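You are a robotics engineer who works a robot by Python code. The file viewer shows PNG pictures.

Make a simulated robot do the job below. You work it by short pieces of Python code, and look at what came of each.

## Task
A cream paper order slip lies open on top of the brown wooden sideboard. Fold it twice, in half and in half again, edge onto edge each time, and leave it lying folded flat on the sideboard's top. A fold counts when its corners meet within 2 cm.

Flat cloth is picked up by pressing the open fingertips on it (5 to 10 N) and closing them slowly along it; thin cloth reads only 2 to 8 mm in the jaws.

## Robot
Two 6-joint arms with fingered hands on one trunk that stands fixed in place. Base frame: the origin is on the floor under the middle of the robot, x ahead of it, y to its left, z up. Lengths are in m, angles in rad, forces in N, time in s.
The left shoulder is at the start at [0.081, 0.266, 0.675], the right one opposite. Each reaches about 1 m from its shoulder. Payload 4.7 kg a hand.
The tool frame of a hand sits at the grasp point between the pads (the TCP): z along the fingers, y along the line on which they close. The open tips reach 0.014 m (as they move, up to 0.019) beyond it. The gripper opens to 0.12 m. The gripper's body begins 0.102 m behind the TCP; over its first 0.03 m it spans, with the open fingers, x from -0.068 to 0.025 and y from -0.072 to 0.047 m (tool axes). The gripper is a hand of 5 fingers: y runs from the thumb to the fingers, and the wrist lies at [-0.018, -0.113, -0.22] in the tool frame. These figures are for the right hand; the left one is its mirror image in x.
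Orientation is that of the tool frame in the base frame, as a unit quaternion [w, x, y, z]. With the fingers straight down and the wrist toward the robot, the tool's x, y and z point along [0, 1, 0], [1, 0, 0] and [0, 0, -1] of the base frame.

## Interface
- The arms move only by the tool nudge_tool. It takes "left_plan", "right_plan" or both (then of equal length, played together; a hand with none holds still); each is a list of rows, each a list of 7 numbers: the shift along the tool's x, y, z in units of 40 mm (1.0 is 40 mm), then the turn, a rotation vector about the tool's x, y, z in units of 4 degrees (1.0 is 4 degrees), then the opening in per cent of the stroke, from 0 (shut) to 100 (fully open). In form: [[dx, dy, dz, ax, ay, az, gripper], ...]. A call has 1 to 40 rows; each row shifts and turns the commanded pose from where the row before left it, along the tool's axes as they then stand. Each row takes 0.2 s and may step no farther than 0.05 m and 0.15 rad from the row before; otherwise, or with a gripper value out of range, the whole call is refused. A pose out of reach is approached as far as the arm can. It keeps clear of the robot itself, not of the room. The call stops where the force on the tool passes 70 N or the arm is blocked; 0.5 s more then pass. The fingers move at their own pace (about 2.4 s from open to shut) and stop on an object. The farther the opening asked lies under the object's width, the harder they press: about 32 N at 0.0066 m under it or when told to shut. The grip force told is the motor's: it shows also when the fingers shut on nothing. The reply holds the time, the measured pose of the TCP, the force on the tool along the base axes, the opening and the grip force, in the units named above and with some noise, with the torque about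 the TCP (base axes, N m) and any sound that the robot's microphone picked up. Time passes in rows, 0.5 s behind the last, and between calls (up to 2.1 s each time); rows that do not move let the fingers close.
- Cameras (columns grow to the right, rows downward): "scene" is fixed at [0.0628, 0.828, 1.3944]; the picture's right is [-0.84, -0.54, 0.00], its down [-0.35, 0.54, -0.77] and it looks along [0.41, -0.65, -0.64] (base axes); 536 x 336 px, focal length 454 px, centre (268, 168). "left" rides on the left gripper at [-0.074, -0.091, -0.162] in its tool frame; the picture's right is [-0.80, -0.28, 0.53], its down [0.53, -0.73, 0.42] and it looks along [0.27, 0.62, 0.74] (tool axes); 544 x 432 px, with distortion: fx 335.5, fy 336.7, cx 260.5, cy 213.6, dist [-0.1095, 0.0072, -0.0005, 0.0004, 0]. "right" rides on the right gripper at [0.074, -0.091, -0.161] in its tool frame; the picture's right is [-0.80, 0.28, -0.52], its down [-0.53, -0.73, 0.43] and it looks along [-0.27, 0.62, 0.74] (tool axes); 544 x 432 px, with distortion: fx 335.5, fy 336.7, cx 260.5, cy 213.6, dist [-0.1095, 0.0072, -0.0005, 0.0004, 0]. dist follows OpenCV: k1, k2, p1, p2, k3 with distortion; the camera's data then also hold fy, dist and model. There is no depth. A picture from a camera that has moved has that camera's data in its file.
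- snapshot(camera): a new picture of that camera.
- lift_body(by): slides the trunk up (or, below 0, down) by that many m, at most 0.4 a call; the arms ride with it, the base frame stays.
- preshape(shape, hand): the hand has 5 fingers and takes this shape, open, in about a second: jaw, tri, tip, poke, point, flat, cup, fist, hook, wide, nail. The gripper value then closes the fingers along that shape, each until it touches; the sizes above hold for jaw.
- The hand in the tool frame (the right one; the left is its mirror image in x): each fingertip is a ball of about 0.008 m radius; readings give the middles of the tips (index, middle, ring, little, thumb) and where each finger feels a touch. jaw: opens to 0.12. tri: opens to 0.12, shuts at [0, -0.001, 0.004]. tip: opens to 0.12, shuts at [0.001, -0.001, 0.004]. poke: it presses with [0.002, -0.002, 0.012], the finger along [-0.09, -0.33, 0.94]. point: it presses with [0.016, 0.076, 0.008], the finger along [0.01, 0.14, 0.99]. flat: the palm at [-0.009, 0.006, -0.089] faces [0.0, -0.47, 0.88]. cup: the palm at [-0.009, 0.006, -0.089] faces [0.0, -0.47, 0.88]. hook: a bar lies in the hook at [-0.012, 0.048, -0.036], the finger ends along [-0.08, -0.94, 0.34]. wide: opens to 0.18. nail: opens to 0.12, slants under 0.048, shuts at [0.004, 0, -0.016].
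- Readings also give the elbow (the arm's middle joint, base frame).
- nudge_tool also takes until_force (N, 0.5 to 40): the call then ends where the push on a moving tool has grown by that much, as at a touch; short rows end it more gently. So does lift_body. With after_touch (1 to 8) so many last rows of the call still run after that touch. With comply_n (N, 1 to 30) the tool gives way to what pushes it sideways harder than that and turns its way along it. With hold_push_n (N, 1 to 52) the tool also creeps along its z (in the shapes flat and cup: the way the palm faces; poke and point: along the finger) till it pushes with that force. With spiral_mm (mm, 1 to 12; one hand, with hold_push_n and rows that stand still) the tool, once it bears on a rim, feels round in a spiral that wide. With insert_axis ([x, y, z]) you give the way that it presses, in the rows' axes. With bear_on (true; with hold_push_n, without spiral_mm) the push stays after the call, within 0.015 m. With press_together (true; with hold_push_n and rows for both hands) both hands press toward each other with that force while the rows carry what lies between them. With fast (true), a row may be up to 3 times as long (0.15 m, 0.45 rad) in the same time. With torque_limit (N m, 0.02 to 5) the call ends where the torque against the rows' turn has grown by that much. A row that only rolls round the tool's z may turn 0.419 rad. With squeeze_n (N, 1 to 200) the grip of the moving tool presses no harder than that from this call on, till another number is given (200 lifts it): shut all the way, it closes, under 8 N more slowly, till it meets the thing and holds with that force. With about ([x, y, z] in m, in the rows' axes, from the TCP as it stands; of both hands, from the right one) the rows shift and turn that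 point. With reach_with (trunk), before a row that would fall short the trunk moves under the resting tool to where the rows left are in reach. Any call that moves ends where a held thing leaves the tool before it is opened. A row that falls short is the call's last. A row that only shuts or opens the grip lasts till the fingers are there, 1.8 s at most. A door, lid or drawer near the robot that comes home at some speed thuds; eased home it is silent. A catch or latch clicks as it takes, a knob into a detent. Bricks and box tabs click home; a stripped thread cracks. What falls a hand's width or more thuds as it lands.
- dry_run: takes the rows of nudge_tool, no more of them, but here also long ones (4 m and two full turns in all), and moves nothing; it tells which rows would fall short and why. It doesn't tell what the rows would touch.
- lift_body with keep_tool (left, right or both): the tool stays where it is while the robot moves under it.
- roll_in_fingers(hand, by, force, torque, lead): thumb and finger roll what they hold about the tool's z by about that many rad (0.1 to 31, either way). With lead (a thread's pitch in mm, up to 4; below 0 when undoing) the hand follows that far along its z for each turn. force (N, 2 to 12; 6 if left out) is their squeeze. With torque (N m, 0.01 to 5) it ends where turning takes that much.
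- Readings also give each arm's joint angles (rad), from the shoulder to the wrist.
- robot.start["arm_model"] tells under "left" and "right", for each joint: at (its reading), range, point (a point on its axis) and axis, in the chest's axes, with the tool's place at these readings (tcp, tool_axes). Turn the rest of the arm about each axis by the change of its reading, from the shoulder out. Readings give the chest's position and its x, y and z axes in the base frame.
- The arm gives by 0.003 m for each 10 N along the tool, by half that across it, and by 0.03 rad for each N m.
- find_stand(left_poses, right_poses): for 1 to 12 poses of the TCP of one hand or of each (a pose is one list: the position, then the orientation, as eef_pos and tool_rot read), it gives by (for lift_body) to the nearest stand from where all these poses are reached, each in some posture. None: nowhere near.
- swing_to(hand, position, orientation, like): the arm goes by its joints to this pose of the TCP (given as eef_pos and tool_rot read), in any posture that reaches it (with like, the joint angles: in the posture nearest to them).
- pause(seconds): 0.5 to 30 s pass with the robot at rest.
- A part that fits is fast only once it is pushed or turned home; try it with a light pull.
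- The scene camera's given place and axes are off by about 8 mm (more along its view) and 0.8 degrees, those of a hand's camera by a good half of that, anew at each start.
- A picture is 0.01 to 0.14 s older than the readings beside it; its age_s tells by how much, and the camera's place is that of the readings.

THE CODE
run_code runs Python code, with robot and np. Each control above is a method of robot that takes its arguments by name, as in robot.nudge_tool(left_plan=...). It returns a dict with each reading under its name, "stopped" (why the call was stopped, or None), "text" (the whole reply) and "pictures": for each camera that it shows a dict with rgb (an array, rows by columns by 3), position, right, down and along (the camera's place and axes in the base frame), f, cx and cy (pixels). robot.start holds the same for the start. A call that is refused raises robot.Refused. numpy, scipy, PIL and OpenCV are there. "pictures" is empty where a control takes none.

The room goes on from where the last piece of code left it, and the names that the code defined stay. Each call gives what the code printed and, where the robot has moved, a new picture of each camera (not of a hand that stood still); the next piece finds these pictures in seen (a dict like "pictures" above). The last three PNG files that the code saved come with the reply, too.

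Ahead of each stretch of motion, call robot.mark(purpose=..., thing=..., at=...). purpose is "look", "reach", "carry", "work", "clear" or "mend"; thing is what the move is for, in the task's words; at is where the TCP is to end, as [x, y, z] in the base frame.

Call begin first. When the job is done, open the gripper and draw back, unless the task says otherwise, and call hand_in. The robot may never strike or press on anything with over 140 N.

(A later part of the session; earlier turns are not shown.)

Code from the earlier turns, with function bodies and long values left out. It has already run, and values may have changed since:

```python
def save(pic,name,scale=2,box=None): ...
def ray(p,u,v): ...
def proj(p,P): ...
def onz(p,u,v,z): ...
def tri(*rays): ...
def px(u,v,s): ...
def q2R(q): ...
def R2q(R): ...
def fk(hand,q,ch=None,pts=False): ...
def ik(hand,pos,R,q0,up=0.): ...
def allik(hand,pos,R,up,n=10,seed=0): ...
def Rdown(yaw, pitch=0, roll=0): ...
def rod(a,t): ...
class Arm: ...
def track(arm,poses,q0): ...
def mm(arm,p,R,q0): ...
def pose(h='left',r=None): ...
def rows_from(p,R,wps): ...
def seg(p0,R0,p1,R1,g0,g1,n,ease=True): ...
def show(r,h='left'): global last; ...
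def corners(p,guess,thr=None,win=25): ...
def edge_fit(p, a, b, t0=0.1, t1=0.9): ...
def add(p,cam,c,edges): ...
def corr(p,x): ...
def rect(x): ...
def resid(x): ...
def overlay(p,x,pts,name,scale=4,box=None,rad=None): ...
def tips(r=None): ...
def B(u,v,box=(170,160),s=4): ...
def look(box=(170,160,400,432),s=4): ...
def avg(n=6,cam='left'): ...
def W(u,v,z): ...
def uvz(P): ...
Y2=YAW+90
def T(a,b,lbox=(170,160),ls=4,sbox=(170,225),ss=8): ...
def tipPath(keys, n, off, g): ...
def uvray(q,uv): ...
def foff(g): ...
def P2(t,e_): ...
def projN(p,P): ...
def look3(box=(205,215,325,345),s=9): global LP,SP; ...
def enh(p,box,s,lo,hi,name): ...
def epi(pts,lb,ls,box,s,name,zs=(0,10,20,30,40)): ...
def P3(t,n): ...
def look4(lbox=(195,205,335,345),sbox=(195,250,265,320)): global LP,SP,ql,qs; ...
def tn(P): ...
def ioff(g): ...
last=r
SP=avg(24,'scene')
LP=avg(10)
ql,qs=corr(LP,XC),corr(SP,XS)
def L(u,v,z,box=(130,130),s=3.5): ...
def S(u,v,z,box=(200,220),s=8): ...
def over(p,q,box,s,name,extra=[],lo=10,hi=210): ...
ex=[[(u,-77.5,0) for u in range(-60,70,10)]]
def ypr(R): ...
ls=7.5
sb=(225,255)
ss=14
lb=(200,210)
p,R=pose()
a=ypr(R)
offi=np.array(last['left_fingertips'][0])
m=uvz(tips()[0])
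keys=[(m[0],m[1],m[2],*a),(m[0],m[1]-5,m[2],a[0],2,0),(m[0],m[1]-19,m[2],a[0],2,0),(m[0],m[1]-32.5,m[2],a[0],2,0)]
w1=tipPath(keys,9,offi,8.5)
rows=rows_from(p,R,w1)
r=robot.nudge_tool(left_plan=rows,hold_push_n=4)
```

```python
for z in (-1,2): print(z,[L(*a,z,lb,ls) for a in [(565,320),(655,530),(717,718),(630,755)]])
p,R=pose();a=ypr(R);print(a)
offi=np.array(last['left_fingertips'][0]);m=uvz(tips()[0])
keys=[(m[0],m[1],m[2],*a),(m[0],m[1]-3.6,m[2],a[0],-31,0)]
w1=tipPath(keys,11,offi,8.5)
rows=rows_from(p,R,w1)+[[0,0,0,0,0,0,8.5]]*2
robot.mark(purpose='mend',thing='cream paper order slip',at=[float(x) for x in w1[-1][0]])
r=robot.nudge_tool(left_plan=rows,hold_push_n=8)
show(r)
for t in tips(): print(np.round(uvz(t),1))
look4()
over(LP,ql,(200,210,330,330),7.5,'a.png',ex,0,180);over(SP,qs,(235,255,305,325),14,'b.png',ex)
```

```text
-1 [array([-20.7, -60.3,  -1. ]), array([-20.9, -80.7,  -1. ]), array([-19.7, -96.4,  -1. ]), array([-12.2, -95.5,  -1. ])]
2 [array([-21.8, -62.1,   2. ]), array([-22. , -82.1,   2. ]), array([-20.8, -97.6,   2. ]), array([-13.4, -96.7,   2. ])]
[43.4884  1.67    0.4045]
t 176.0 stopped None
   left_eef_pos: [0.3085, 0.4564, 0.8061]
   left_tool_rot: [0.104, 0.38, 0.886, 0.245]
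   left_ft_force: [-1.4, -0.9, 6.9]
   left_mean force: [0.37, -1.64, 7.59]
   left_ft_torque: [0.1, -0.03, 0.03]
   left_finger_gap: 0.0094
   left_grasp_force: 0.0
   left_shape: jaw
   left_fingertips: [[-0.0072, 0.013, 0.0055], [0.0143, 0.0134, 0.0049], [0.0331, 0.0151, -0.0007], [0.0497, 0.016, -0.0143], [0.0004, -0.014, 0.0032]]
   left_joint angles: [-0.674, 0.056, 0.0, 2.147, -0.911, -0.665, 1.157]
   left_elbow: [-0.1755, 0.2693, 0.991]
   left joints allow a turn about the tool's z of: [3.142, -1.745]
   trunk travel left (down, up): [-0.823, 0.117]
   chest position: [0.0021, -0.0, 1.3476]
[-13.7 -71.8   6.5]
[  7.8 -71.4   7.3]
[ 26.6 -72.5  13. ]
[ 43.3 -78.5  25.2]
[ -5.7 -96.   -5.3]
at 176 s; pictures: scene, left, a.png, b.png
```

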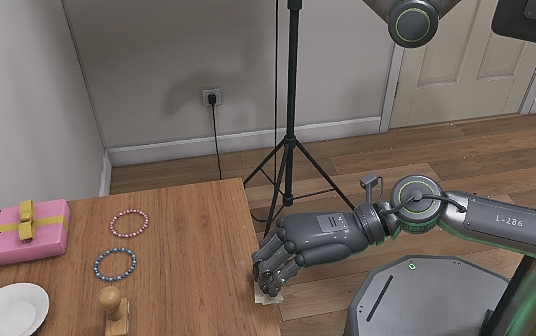

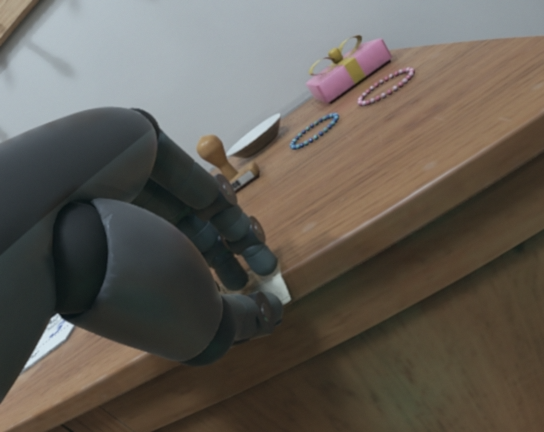

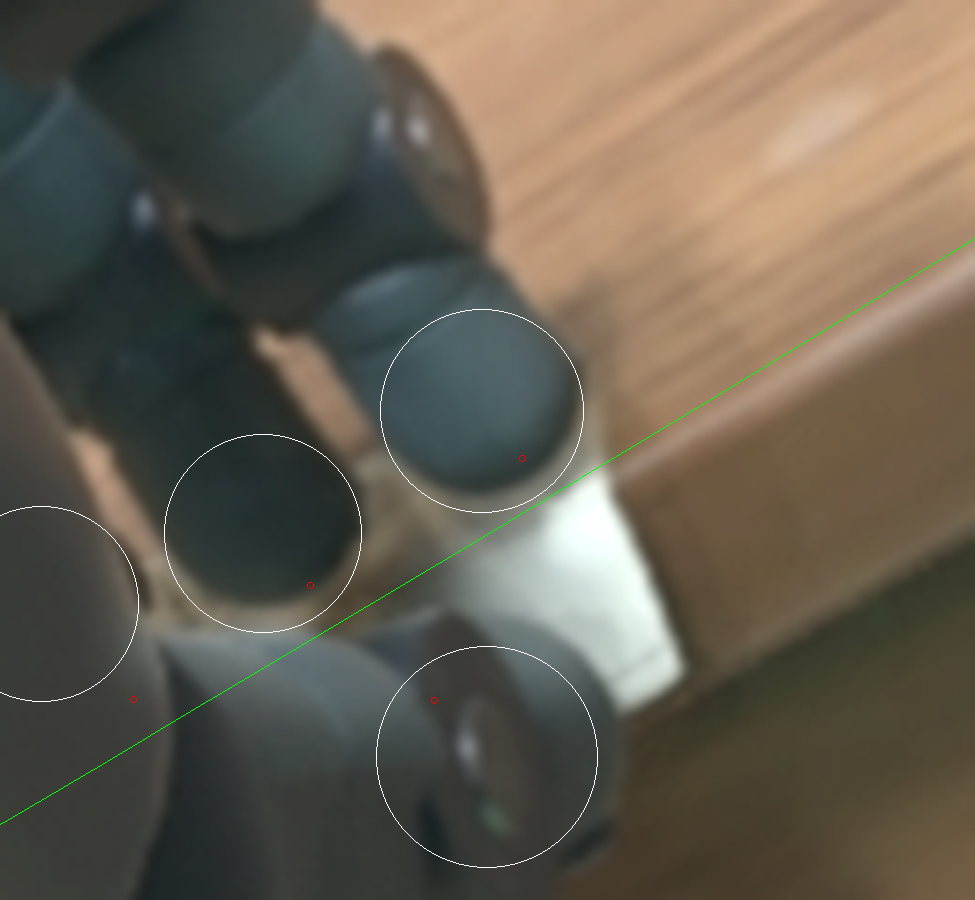

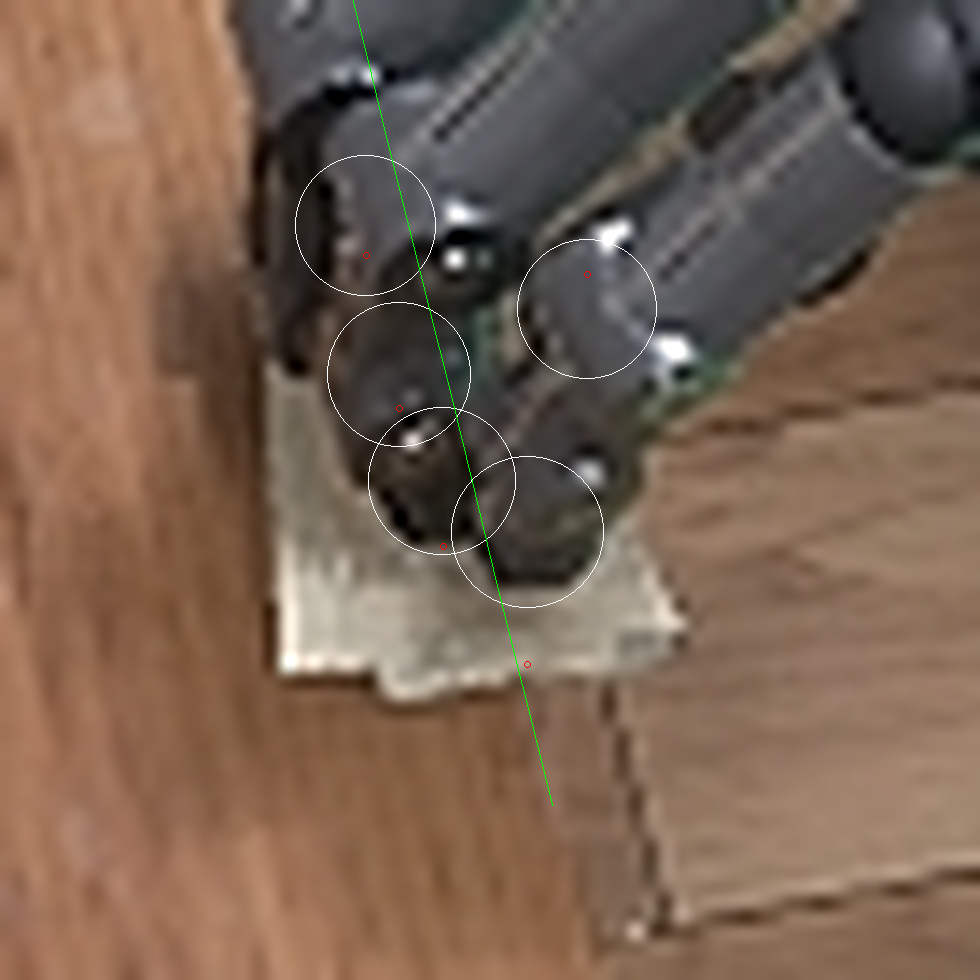

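```python
print('cam',uvz(ql['position']))
for z in (3,0,-3,-6,-9,-12,-15):
    P=L(685,672,z,lb,ls);print(z,P,round(np.hypot(P[1]+78,z-1),1),round(np.degrees(np.arctan2(1-z,-78-P[1])),1),L(610,480,z,lb,ls))
print('edge',[L(*a,0,lb,ls) for a in [(625,462),(975,243)]])
sb=(235,255)
for z in (-6,-3,0,4,7): print(z,[S(*a,z,sb,ss) for a in [(395,700),(285,672),(682,628)]])
enh(LP,(245,240,305,315),13,0,190,'a.png')
```

```text
cam [ -78.2631 -241.0303   92.5683]
3 [ -27.7 -111.2    3. ] 33.3 -3.4 [-23.  -85.3   3. ]
0 [ -26.  -106.8    0. ] 28.8 2.0 [-21.1 -80.1   0. ]
-3 [ -24.3 -102.5   -3. ] 24.8 9.3 [-19.3 -74.9  -3. ]
-6 [-22.6 -98.1  -6. ] 21.3 19.2 [-17.4 -69.7  -6. ]
-9 [-20.9 -93.8  -9. ] 18.7 32.3 [-15.6 -64.5  -9. ]
-12 [-19.2 -89.4 -12. ] 17.3 48.8 [-13.7 -59.3 -12. ]
-15 [-17.5 -85.1 -15. ] 17.5 66.1 [-11.9 -54.  -15. ]
edge [array([-22.6, -79. ,   0. ]), array([-54.1, -78.2,   0. ])]
-6 [array([ 40.1, -64.4,  -6. ]), array([ 34.1, -53.3,  -6. ]), array([ 37.7, -97.1,  -6. ])]
-3 [array([ 42., -64.,  -3.]), array([ 36.1, -53. ,  -3. ]), array([ 39.7, -96.5,  -3. ])]
0 [array([ 44. , -63.7,   0. ]), array([ 38.1, -52.7,   0. ]), array([ 41.7, -96. ,   0. ])]
4 [array([ 46.6, -63.2,   4. ]), array([ 40.7, -52.3,   4. ]), array([ 44.3, -95.4,   4. ])]
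7 [array([ 48.6, -62.9,   7. ]), array([ 42.7, -52. ,   7. ]), array([ 46.3, -94.9,   7. ])]
at 176 s; pictures: a.png
```

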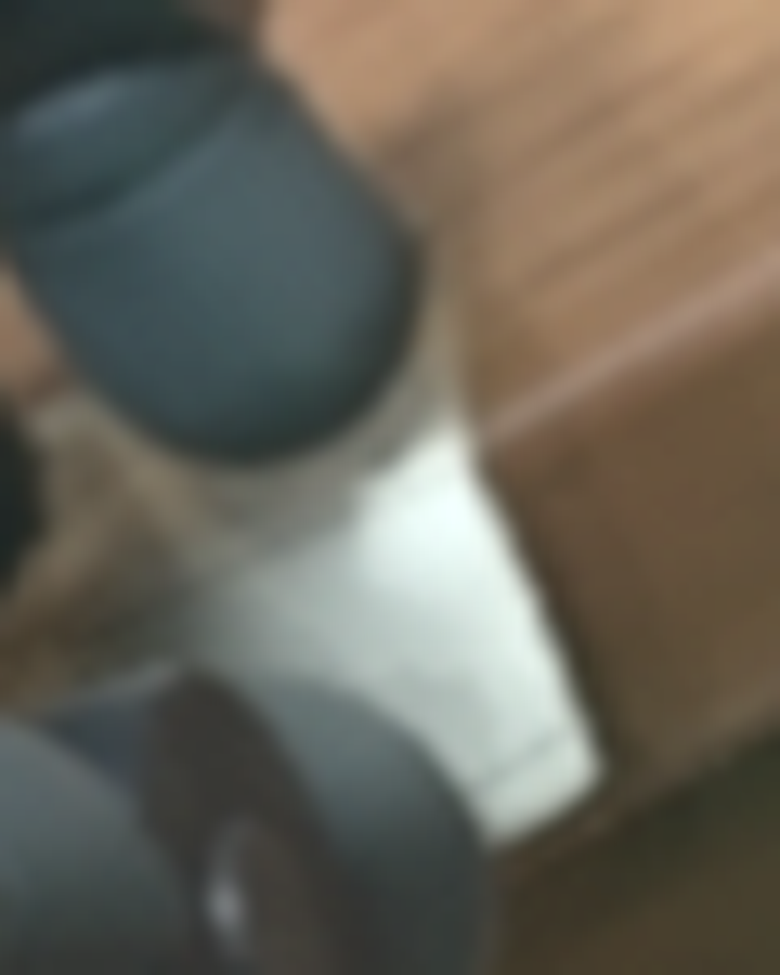

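```python
p,R=pose();a=ypr(R);print(a)
offi=np.array(last['left_fingertips'][0]);m=uvz(tips()[0])
keys=[(m[0],m[1],m[2],*a),(m[0],m[1]+3,m[2]+0.7,a[0],-13,0),(m[0],m[1]+8,m[2]+1.4,a[0],3,0),(m[0],m[1]+22,m[2]+1.4,a[0],4,0),(m[0],-36,m[2]+1.4,a[0],4,0)]
w1=tipPath(keys,18,offi,8.5)
rows=rows_from(p,R,w1)
robot.mark(purpose='mend',thing='cream paper order slip',at=[float(x) for x in w1[-1][0]])
r=robot.nudge_tool(left_plan=rows,hold_push_n=4)
show(r)
for t in tips(): print(np.round(uvz(t),1))
look4()
over(LP,ql,(200,210,330,330),7.5,'a.png',ex,0,200);over(SP,qs,(225,255,295,325),14,'b.png',ex)
```

```text
[ 43.5364 -30.8678   0.1276]
t 180.1 stopped None
   left_eef_pos: [0.3335, 0.4824, 0.8166]
   left_tool_rot: [-0.013, 0.394, 0.918, -0.033]
   left_ft_force: [-1.3, -0.9, 4.5]
   left_ft_torque: [0.02, -0.12, -0.01]
   left_finger_gap: 0.0094
   left_grasp_force: 0.1
   left_shape: jaw
   left_fingertips: [[-0.0066, 0.0136, 0.005], [0.013, 0.0149, 0.0045], [0.0331, 0.0151, -0.0007], [0.0497, 0.016, -0.0143], [0.0004, -0.014, 0.0032]]
   left_joint angles: [-0.405, 0.565, 0.0, 2.26, 0.073, -1.449, 0.984]
   left_elbow: [-0.0699, 0.4893, 1.0082]
   left joints allow a turn about the tool's z of: [2.967, -0.698]
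   trunk travel left (down, up): [-0.823, 0.117]
   chest position: [0.004, 0.0031, 1.3466]
[-12.1 -36.5   9.2]
[  7.5 -34.8   9.5]
[ 27.6 -33.9  14.7]
[ 44.2 -31.8  28.1]
[ -4.6 -63.8  12.9]
at 180 s; pictures: scene, left, a.png, b.png
```

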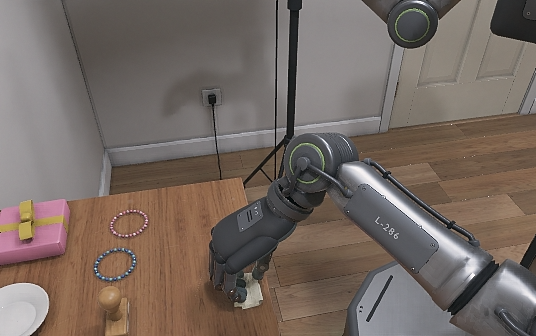

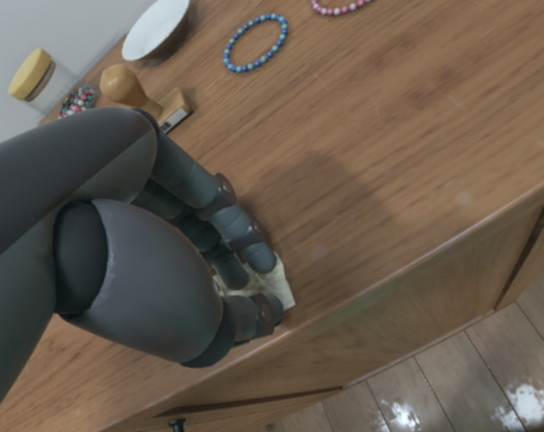

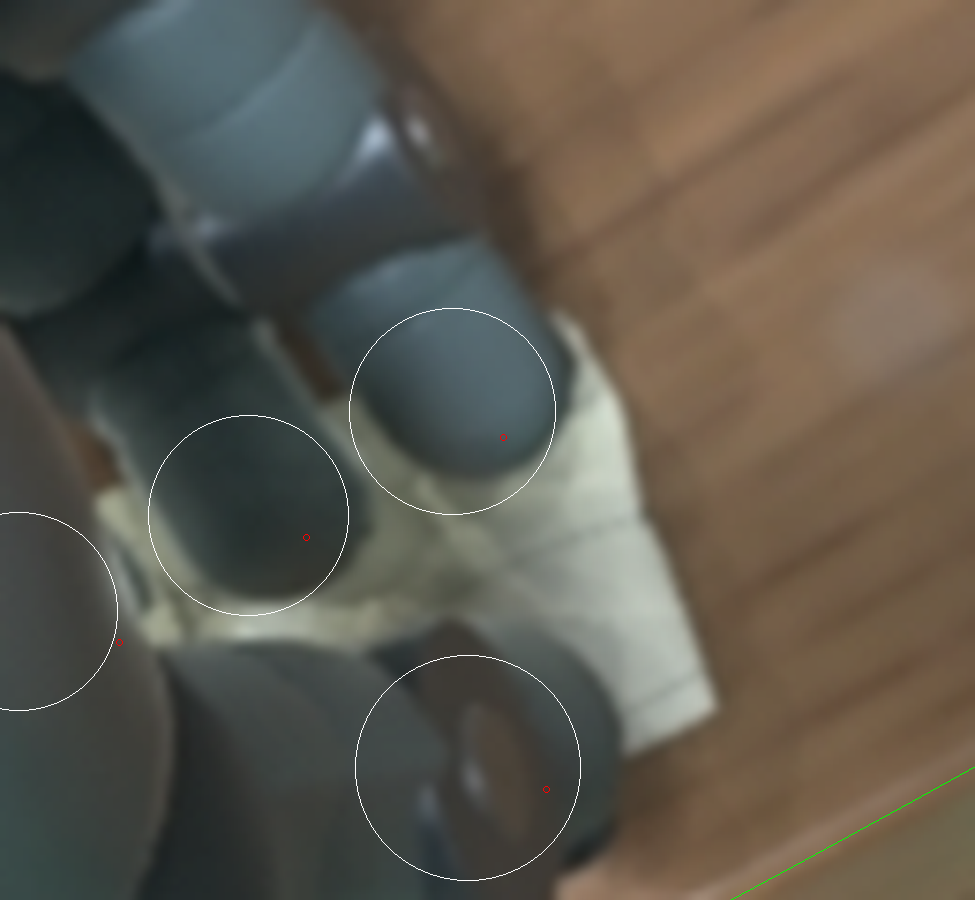

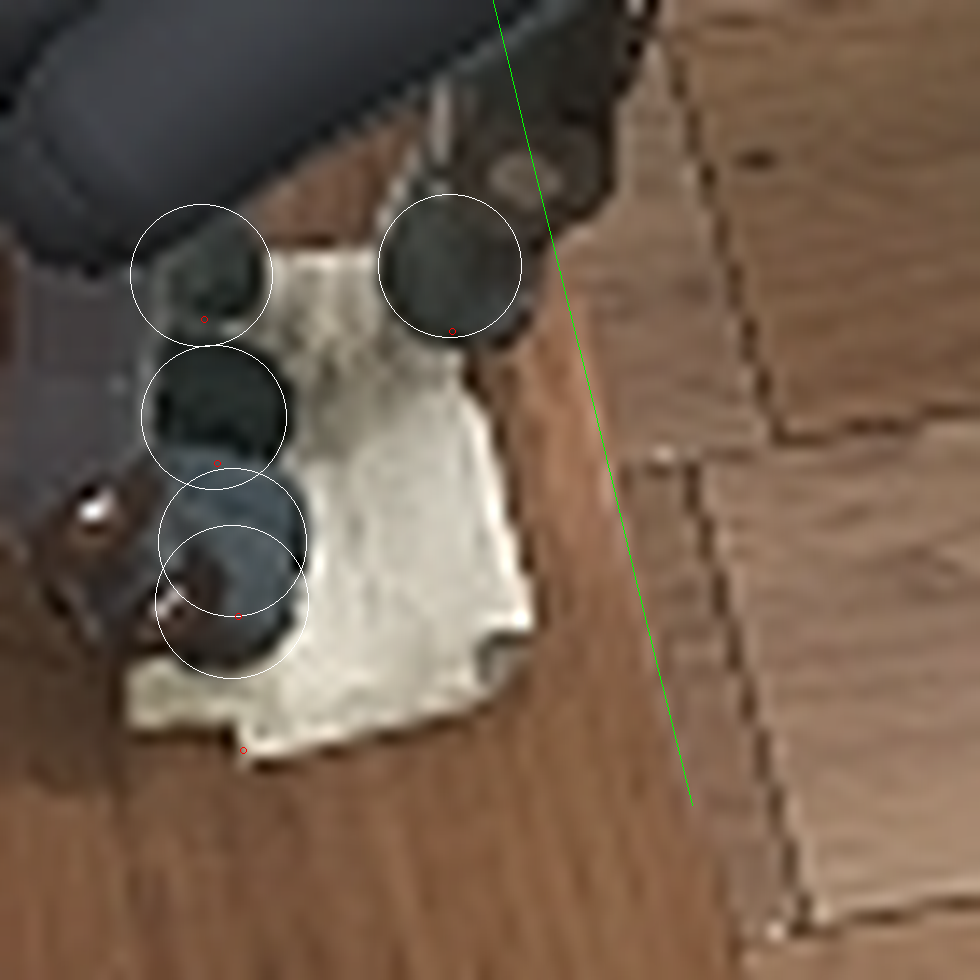

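```python
p,R=pose();a=ypr(R)
def camat(p1,R1):
    q=dict(ql);dR=R1@R.T
    q['position']=p1+dR@(np.array(ql['position'])-p)
    for k in ('right','down','along'): q[k]=dR@np.array(ql[k])
    return q
cs=[(-20,-64,1),(-20,-29,1),(-21,-33,15),(39,-65,5),(46,-31,1),(40,-33,15),(40,-21,12)]
for key in [(-7,-42,52,Y2-1,0,0),(0,-35,85,Y2-1,0,0),(10,-30,85,Y2-1,0,0),(15,-30,95,Y2-1,0,0),(15,-40,80,Y2-1,0,0)]:
    p1,R1,_=tipPath([key,key],1,offi,8.5)[0]
    print(key[:3],[tuple(np.round(proj(camat(p1,R1),W(*c))).astype(int).tolist()) for c in cs])
    print('   scene tips',[tuple(np.round(proj(qs,p1+R1@np.array(t))).astype(int).tolist()) for t in last['left_fingertips']])
print([tuple(np.round(proj(qs,W(*c))).astype(int).tolist()) for c in cs])
```

```text
(-7, -42, 52) [(328, 306), (308, 263), (303, 261), (253, 346), (236, 309), (232, 303), (231, 290)]
   scene tips [(241, 259), (242, 269), (244, 278), (245, 282), (260, 259)]
(0, -35, 85) [(357, 320), (336, 279), (333, 278), (287, 357), (268, 321), (266, 316), (264, 304)]
   scene tips [(236, 249), (237, 259), (239, 268), (239, 272), (256, 249)]
(10, -30, 85) [(373, 320), (351, 278), (348, 277), (301, 357), (280, 321), (279, 316), (276, 303)]
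   scene tips [(234, 255), (235, 265), (236, 275), (237, 278), (254, 255)]
(15, -30, 95) [(382, 319), (360, 278), (358, 277), (312, 356), (291, 320), (290, 316), (287, 303)]
   scene tips [(234, 253), (235, 264), (236, 273), (237, 277), (254, 253)]
(15, -40, 80) [(370, 302), (348, 262), (346, 259), (299, 341), (278, 306), (277, 300), (274, 288)]
   scene tips [(241, 258), (243, 269), (244, 279), (245, 283), (261, 258)]
[(255, 270), (234, 274), (236, 268), (263, 300), (242, 309), (242, 300), (234, 303)]
at 180 s; pictures: none, as the robot has not moved
```

```python
p,R=pose();a=ypr(R)
offi=np.array(last['left_fingertips'][0]);m=uvz(tips()[0])
keys=[(m[0],m[1],m[2],*a),(m[0]+1,m[1],35,a[0],3,0),(10,-10,90,a[0],0,0)]
w1=tipPath(keys,9,offi,8.5)
rows=rows_from(p,R,w1)
robot.mark(purpose='look',thing='cream paper order slip',at=[float(x) for x in w1[-1][0]])
r=robot.nudge_tool(left_plan=rows)
show(r)
lb=(275,280);ls=8;sb=(220,255);ss=15
look4()
enh(LP,(275,280,400,405),8,10,210,'a.png');enh(SP,(220,255,285,320),15,20,220,'b.png')
```

```text
t 182.3 stopped None
   left_eef_pos: [0.3392, 0.5174, 0.8938]
   left_tool_rot: [-0.001, 0.394, 0.919, -0.002]
   left_ft_force: [-0.4, 0.2, 0.2]
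   left_ft_torque: [-0.01, 0.02, 0.03]
   left_finger_gap: 0.0091
   left_grasp_force: 0.2
   left_shape: jaw
   left_fingertips: [[-0.0068, 0.0139, 0.0049], [0.0129, 0.0145, 0.0052], [0.0331, 0.0151, -0.0007], [0.0497, 0.016, -0.0143], [0.0004, -0.014, 0.0032]]
   left_joint angles: [-0.414, 0.84, 0.0, 2.395, 0.19, -1.522, 1.196]
   left_elbow: [-0.0562, 0.5768, 1.0774]
   left joints allow a turn about the tool's z of: [2.967, -0.524]
   trunk travel left (down, up): [-0.823, 0.117]
   chest position: [0.0041, 0.0023, 1.3468]
at 182 s; pictures: scene, left, a.png, b.png
```

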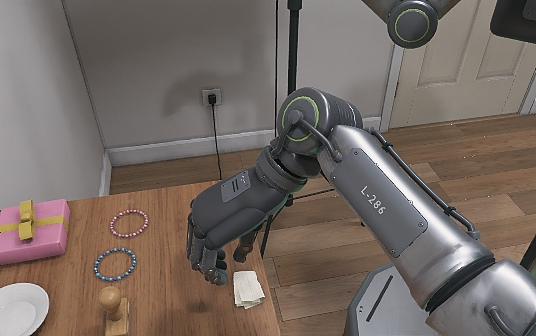

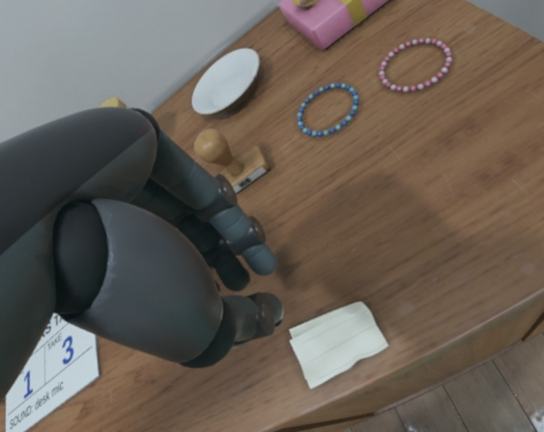

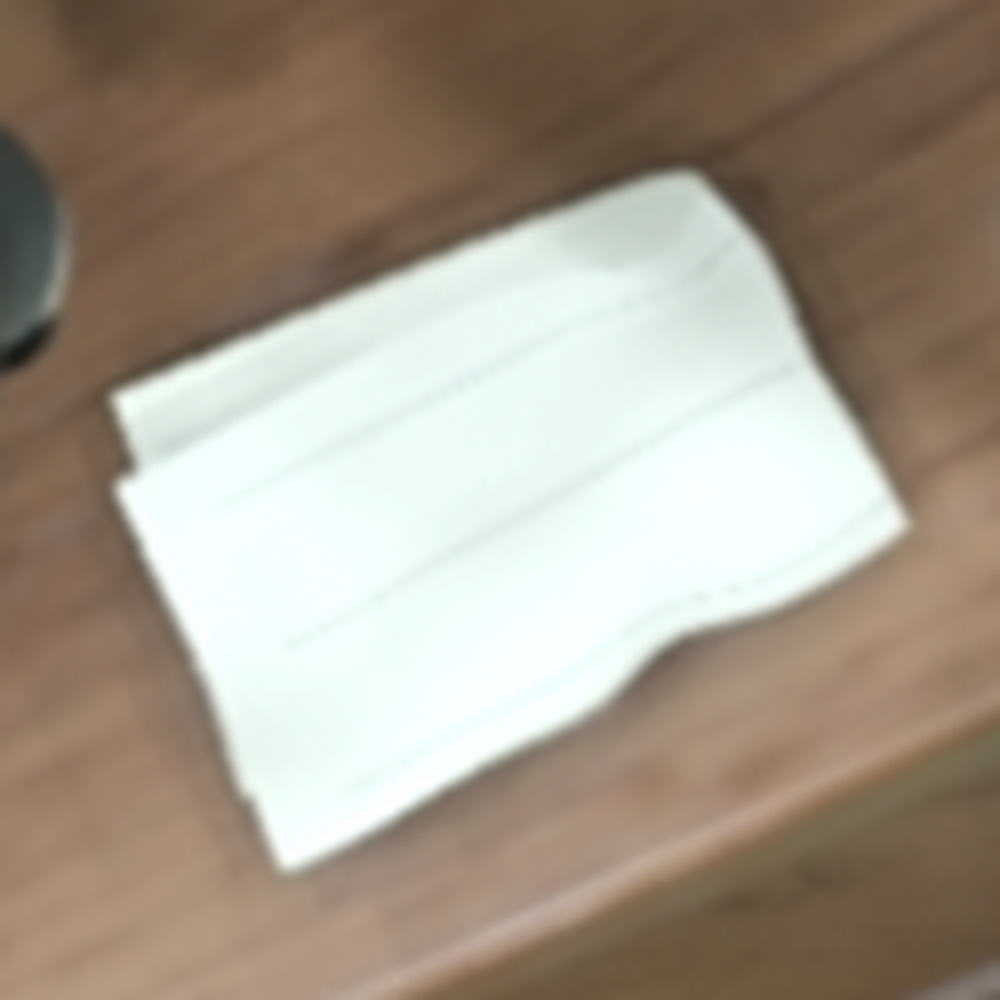

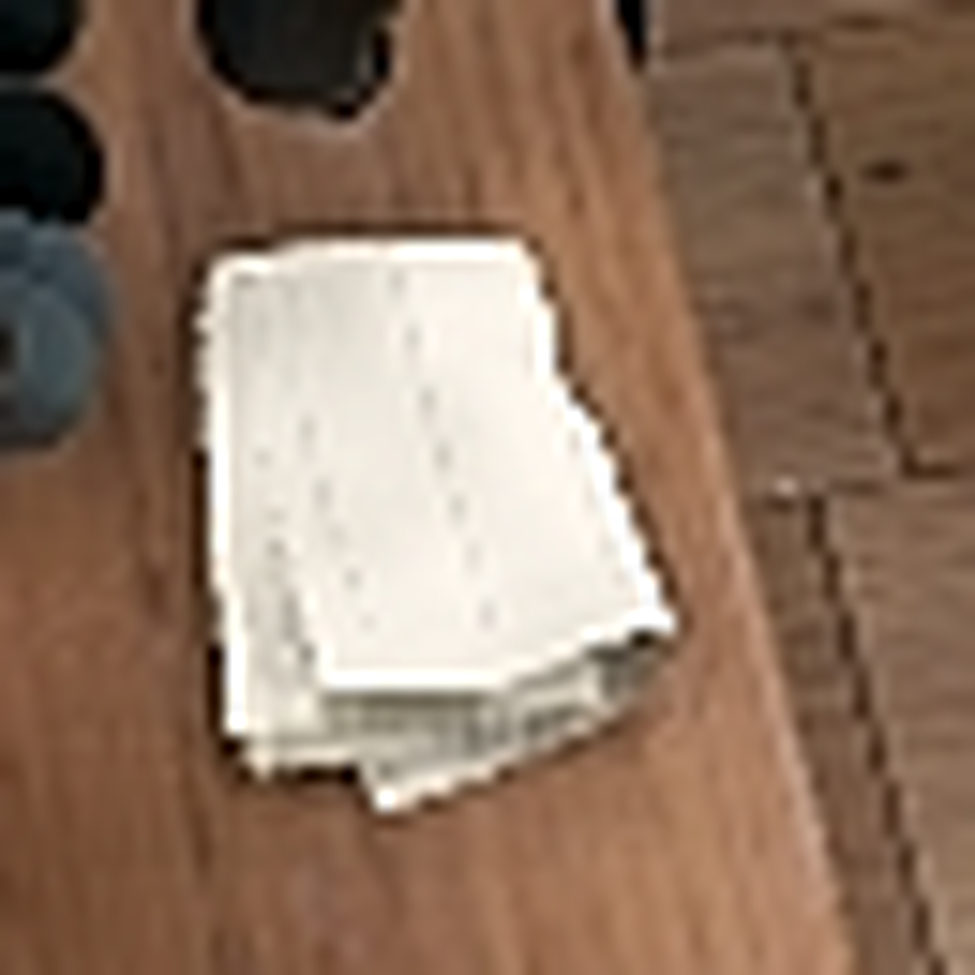

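```python
pts={'top -u':((695,172),(215,262)),'crease -u':((912,523),(525,242)),'crease far':((285,875),(678,625)),'top outer':((115,487),(322,688)),'top inner':((110,397),(228,735))}
for k,(a_,b_) in pts.items(): print(k,T(a_,b_,lb,ls,sb,ss))
for z in (1,3,5): print(z,'low inner',S(260,772,z,sb,ss),'low outer',S(380,810,z,sb,ss))
print('cam',uvz(ql['position']))
enh(LP,(275,280,400,405),8,120,240,'a.png');enh(SP,(228,288,272,316),22,70,255,'b.png')
epi([(695,172),(912,523),(285,875),(115,487),(110,397),(762,242),(815,365)],lb,ls,(220,255,285,320),15,'c.png',zs=(0,10,20))
```

```text
top -u (array([-20.9, -29.3,   5.5]), np.float64(0.3))
crease -u (array([-22.3, -62.8,  -2.1]), np.float64(0.4))
crease far (array([ 37.6, -68.1,  10.9]), np.float64(0.1))
top outer (array([ 39. , -31.7,  13.4]), np.float64(0.1))
top inner (array([ 38.6, -22. ,   7.9]), np.float64(0.2))
1 low inner [ 39. -25.   1.] low outer [ 45.8 -36.    1. ]
3 low inner [ 40.3 -24.9   3. ] low outer [ 47.1 -35.9   3. ]
5 low inner [ 41.6 -24.8   5. ] low outer [ 48.4 -35.8   5. ]
cam [ -58.0399 -108.3748  245.1433]
at 182 s; pictures: a.png, b.png, c.png
```

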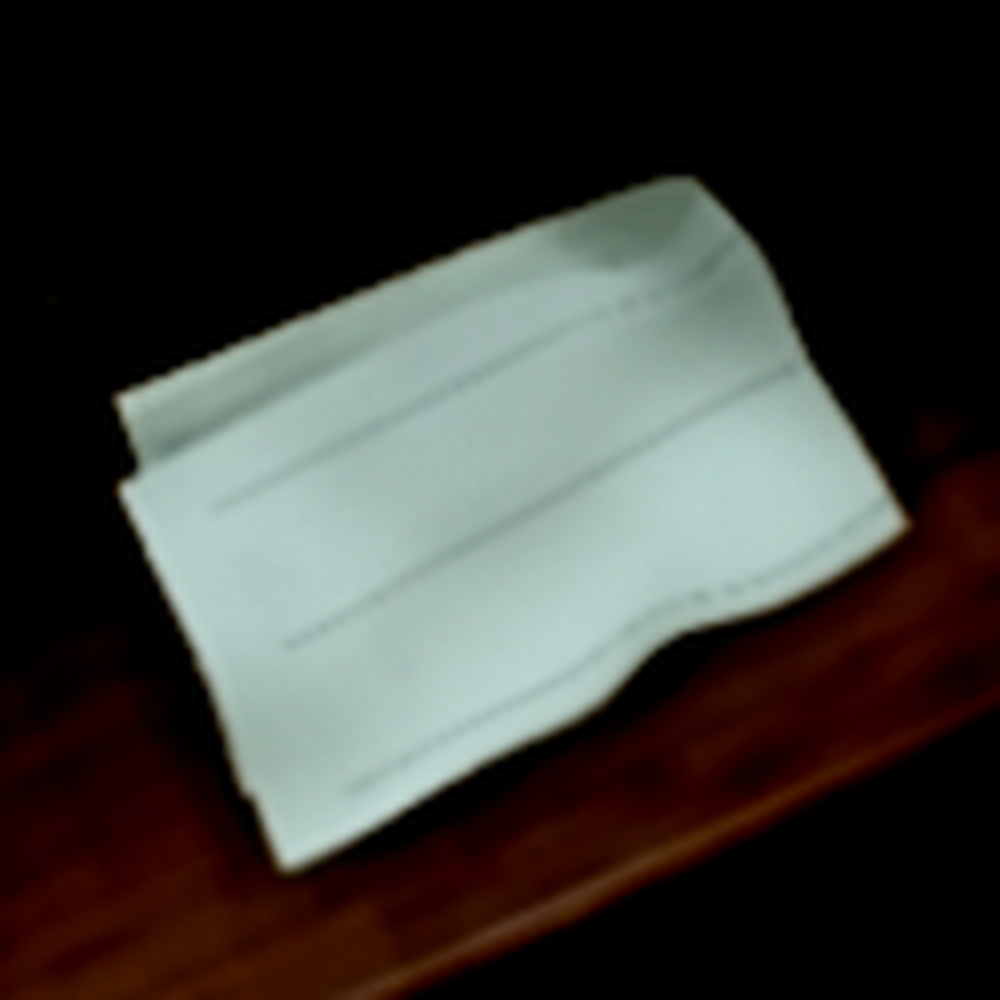

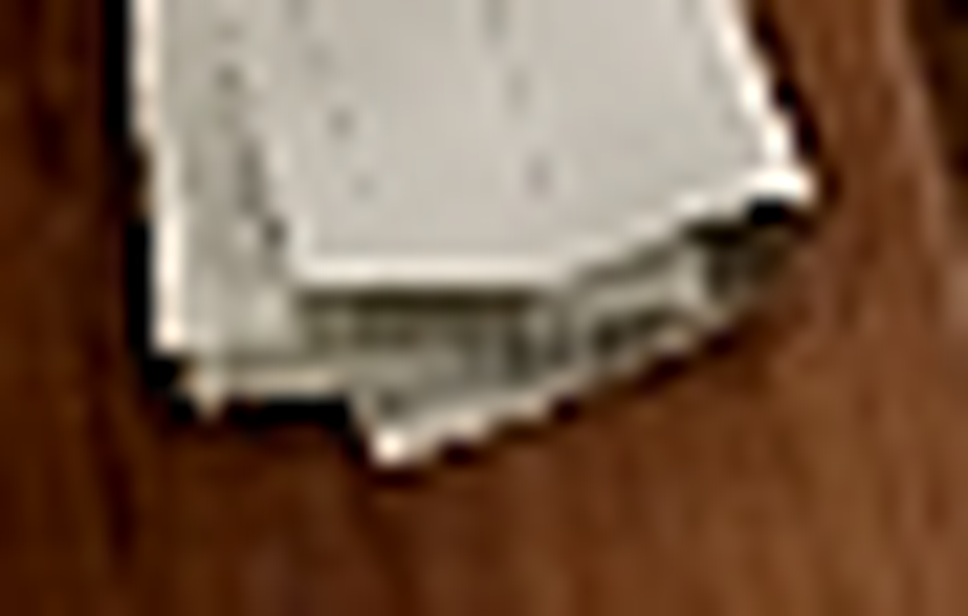

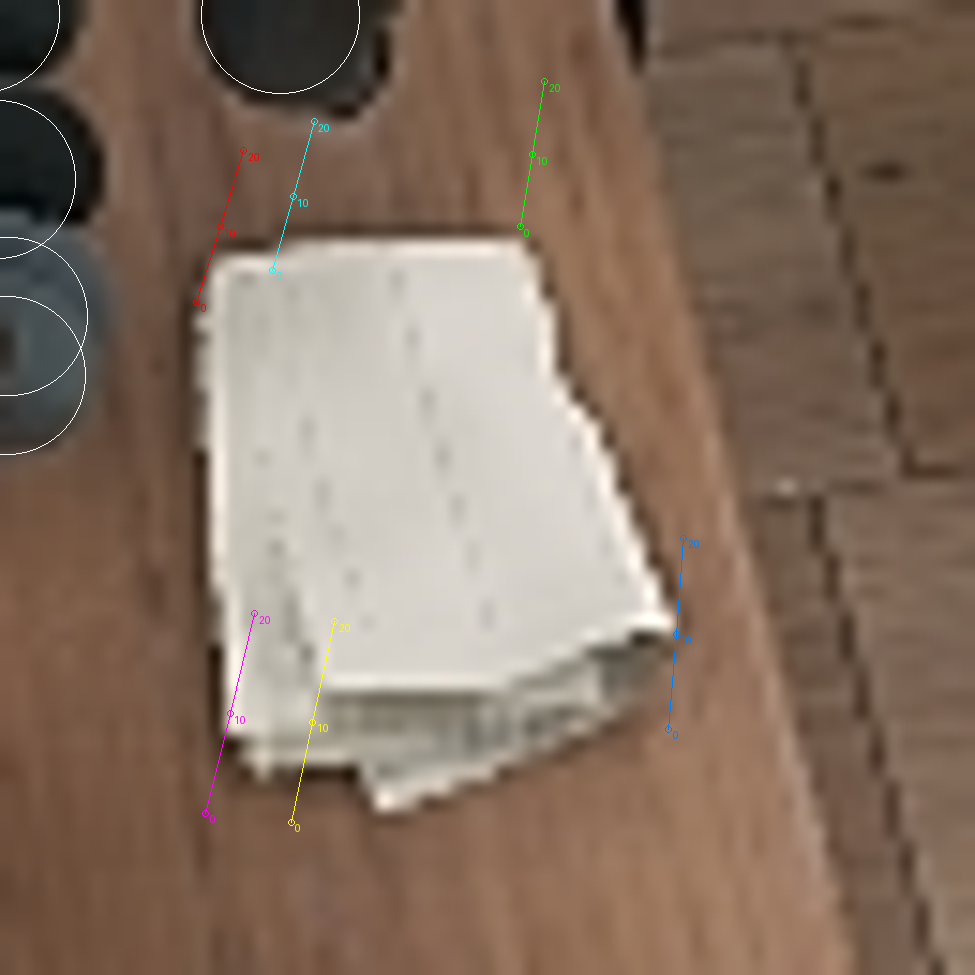

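```python
p,R=pose();a=ypr(R)
offi=np.array(last['left_fingertips'][0]);m=uvz(tips()[0])
keys=[(m[0],m[1],m[2],*a),(14.5,-30,52,Y2+2,0.5,-0.3),(16,-36,24,Y2+3,1,-0.5),(16,-36,9.5,Y2+3,1,-0.5)]
w1=tipPath(keys,12,offi,8.5)
p1,R1,_=w1[-1]
print([np.round(uvz(p1+R1@np.array(t)),1) for t in last['left_fingertips']])
rows=rows_from(p,R,w1)
robot.mark(purpose='mend',thing='cream paper order slip',at=[float(x) for x in w1[-1][0]])
r=robot.nudge_tool(left_plan=rows)
show(r)
for t in tips(): print(np.round(uvz(t),1))
look4()
lb=(200,200);ls=7;sb=(225,255);ss=14
over(LP,ql,(200,200,345,335),7,'a.png',ex,0,200);over(SP,qs,(225,255,295,325),14,'b.png',ex)
```

```text
[array([ 16. , -36. ,   9.5]), array([ 35.7, -36.4,   9. ]), array([ 56. , -36.8,  14.7]), array([ 72.7, -36.5,  28.2]), array([ 21.7, -64.2,  11.6])]
t 185.2 stopped None
   left_eef_pos: [0.3139, 0.5025, 0.8156]
   left_tool_rot: [0.0, 0.363, 0.932, -0.006]
   left_ft_force: [0.4, -0.4, 0.9]
   left_ft_torque: [-0.02, -0.03, -0.01]
   left_finger_gap: 0.0091
   left_grasp_force: 0.1
   left_shape: jaw
   left_fingertips: [[-0.0068, 0.0139, 0.0049], [0.0129, 0.0145, 0.0052], [0.0331, 0.0151, -0.0007], [0.0497, 0.016, -0.0143], [0.0004, -0.014, 0.0032]]
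   left_joint angles: [-0.476, 0.579, 0.0, 2.274, 0.0, -1.393, 1.075]
   left_elbow: [-0.1008, 0.4906, 1.0202]
   left joints allow a turn about the tool's z of: [3.142, -0.698]
   trunk travel left (down, up): [-0.823, 0.117]
   chest position: [0.0038, 0.0018, 1.3468]
[ 16.7 -35.3   9.1]
[ 36.4 -35.7   8.7]
[ 56.7 -36.1  14.5]
[ 73.3 -35.9  28. ]
[ 22.5 -63.5  11.1]
at 185 s; pictures: scene, left, a.png, b.png
```

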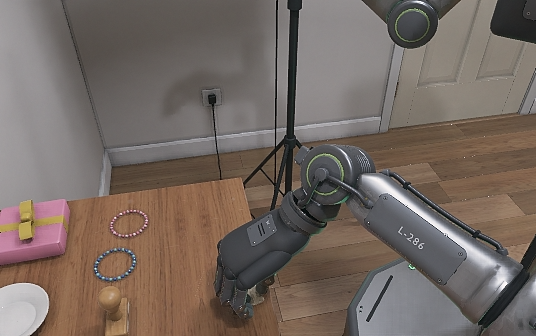

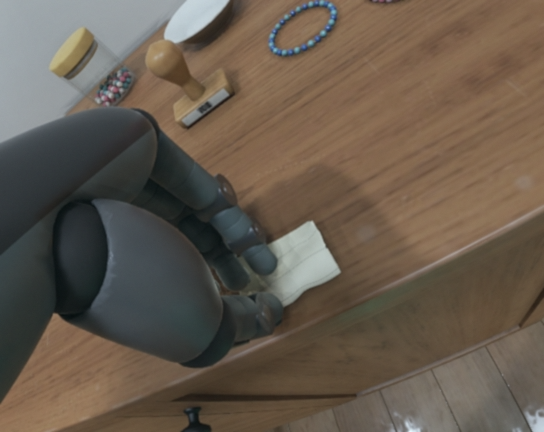

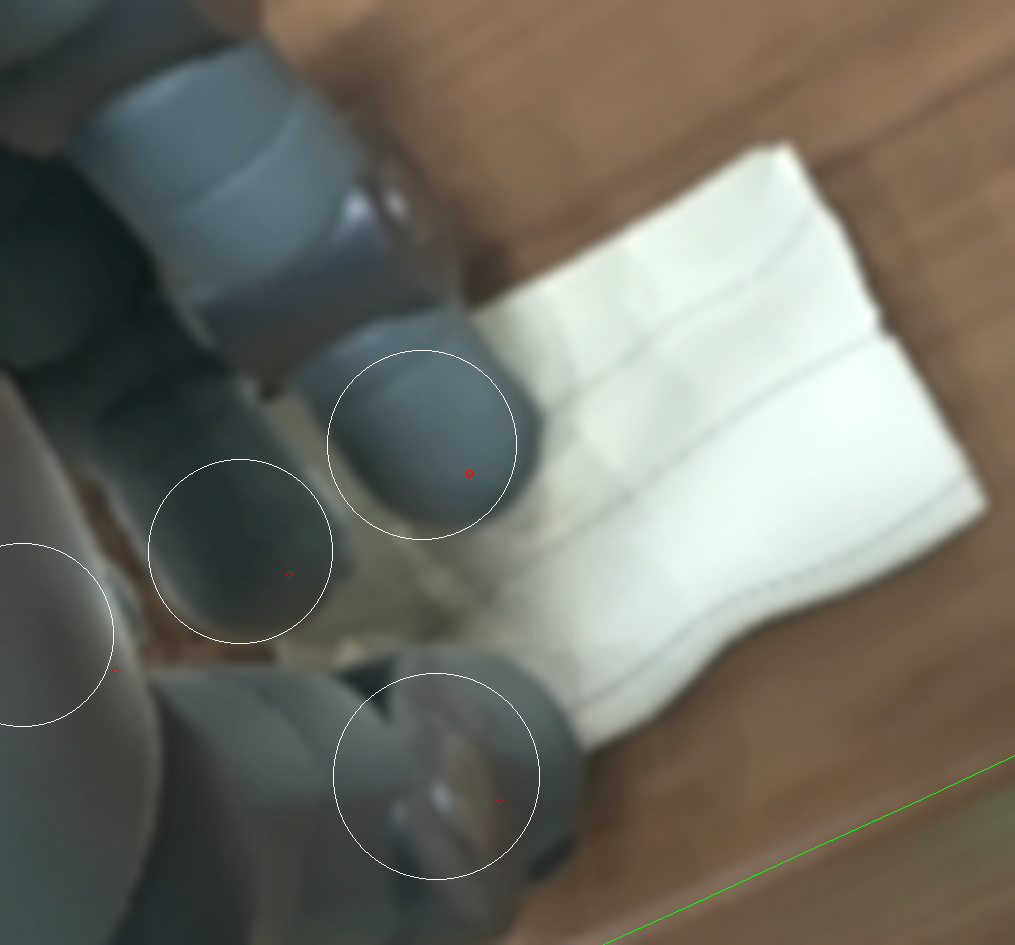

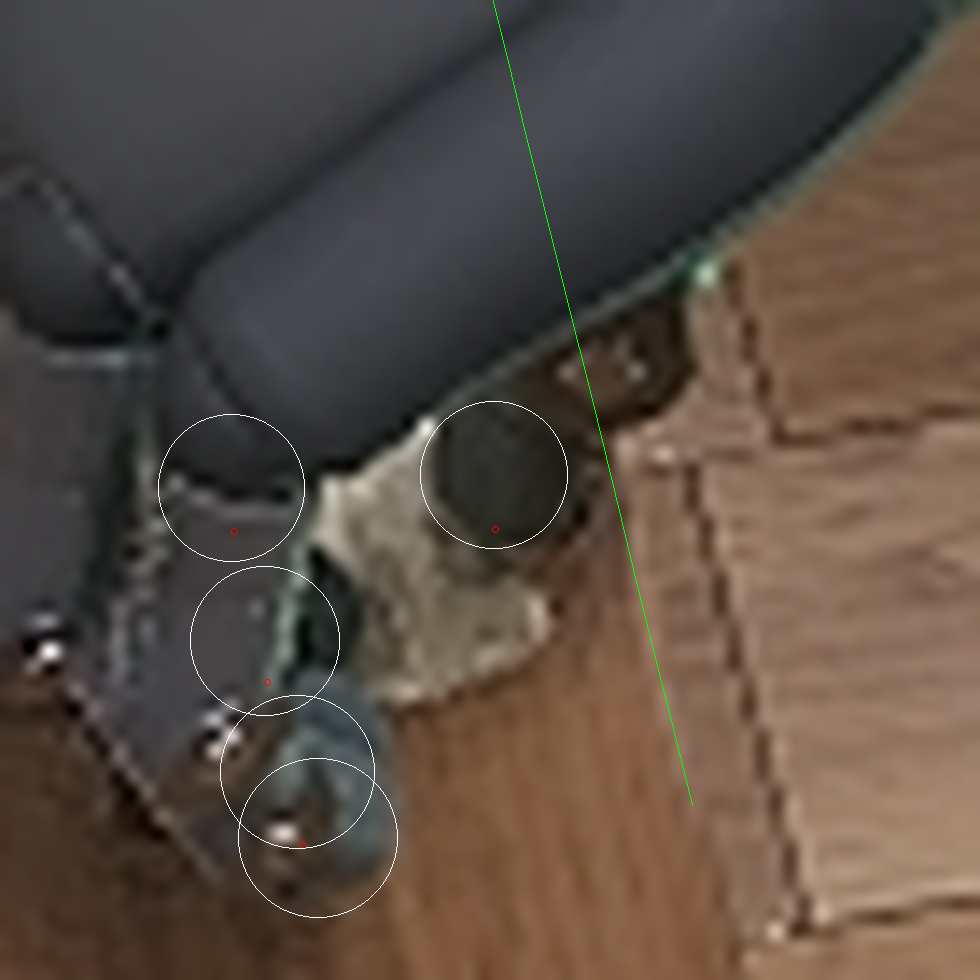

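```python
for z in (1,3): print(z,[L(*a,z,lb,ls) for a in [(790,143),(988,507),(745,632),(590,748),(475,312),(275,655)]])
print('edge',[L(*a,0,lb,ls) for a in [(590,925),(1000,735)]])
for z in (1,4): print(z,[S(*a,z,sb,ss) for a in [(548,632),(400,705)]])
```

```text
1 [array([-20.9, -21.8,   1. ]), array([-23.9, -59.6,   1. ]), array([ -2.1, -59.8,   1. ]), array([ 13.5, -62.9,   1. ]), array([ 11.6, -21. ,   1. ]), array([ 39.7, -42.3,   1. ])]
3 [array([-21.4, -23.1,   3. ]), array([-24.3, -60.4,   3. ]), array([ -2.8, -60.7,   3. ]), array([ 12.6, -63.7,   3. ]), array([ 10.8, -22.3,   3. ]), array([ 38.6, -43.3,   3. ])]
edge [array([ 18.3, -75.7,   0. ]), array([-17.8, -75.7,   0. ])]
1 [array([ 36.6, -66.6,   1. ]), array([ 42.2, -49.2,   1. ])]
4 [array([ 38.6, -66.3,   4. ]), array([ 44.2, -49. ,   4. ])]
at 185 s; pictures: none, as the robot has not moved
```

```python
p,R=pose();a=ypr(R);print(a)
offi=np.array(last['left_fingertips'][0]);m=uvz(tips()[0])
keys=[(m[0],m[1],m[2],*a),(m[0],m[1]-5,m[2],a[0]-0.8,2,0),(m[0],m[1]-19,m[2],a[0]-3,2,0),(m[0],-66.8,m[2],a[0]-5.3,2,0)]
w1=tipPath(keys,9,offi,8.5)
rows=[[0,0,0,0,0,0,8.5]]*2+rows_from(p,R,w1)
robot.mark(purpose='mend',thing='cream paper order slip',at=[float(x) for x in w1[-1][0]])
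r=robot.nudge_tool(left_plan=rows,hold_push_n=4)
show(r)
for t in tips(): print(np.round(uvz(t),1))
look4()
sb=(235,255)
over(LP,ql,(200,200,345,335),7,'a.png',ex,0,200);over(SP,qs,(235,255,305,325),14,'b.png',ex)
```

```text
[47.4383  0.6405 -0.2495]
t 188.1 stopped None
   left_eef_pos: [0.2923, 0.481, 0.8148]
   left_tool_rot: [-0.001, 0.404, 0.915, -0.017]
   left_ft_force: [1.4, 1.6, 5.1]
   left_ft_torque: [0.06, -0.05, -0.01]
   left_finger_gap: 0.0106
   left_grasp_force: 0.0
   left_shape: jaw
   left_fingertips: [[-0.0072, 0.0132, 0.0053], [0.0129, 0.0145, 0.0052], [0.0331, 0.0151, -0.0007], [0.0497, 0.016, -0.0143], [-0.0004, -0.0148, 0.0042]]
   left_joint angles: [-0.538, 0.555, 0.0, 2.316, 0.016, -1.337, 0.991]
   left_elbow: [-0.1269, 0.478, 1.0268]
   left joints allow a turn about the tool's z of: [2.967, -0.873]
   trunk travel left (down, up): [-0.823, 0.117]
   chest position: [0.0033, 0.0013, 1.3464]
[ 14.9 -67.2   7.7]
[ 34.9 -65.2   7.5]
[ 55.1 -63.6  13.1]
[ 71.8 -61.7  26.5]
[ 22.7 -94.9   9.6]
at 188 s; pictures: scene, left, a.png, b.png
```

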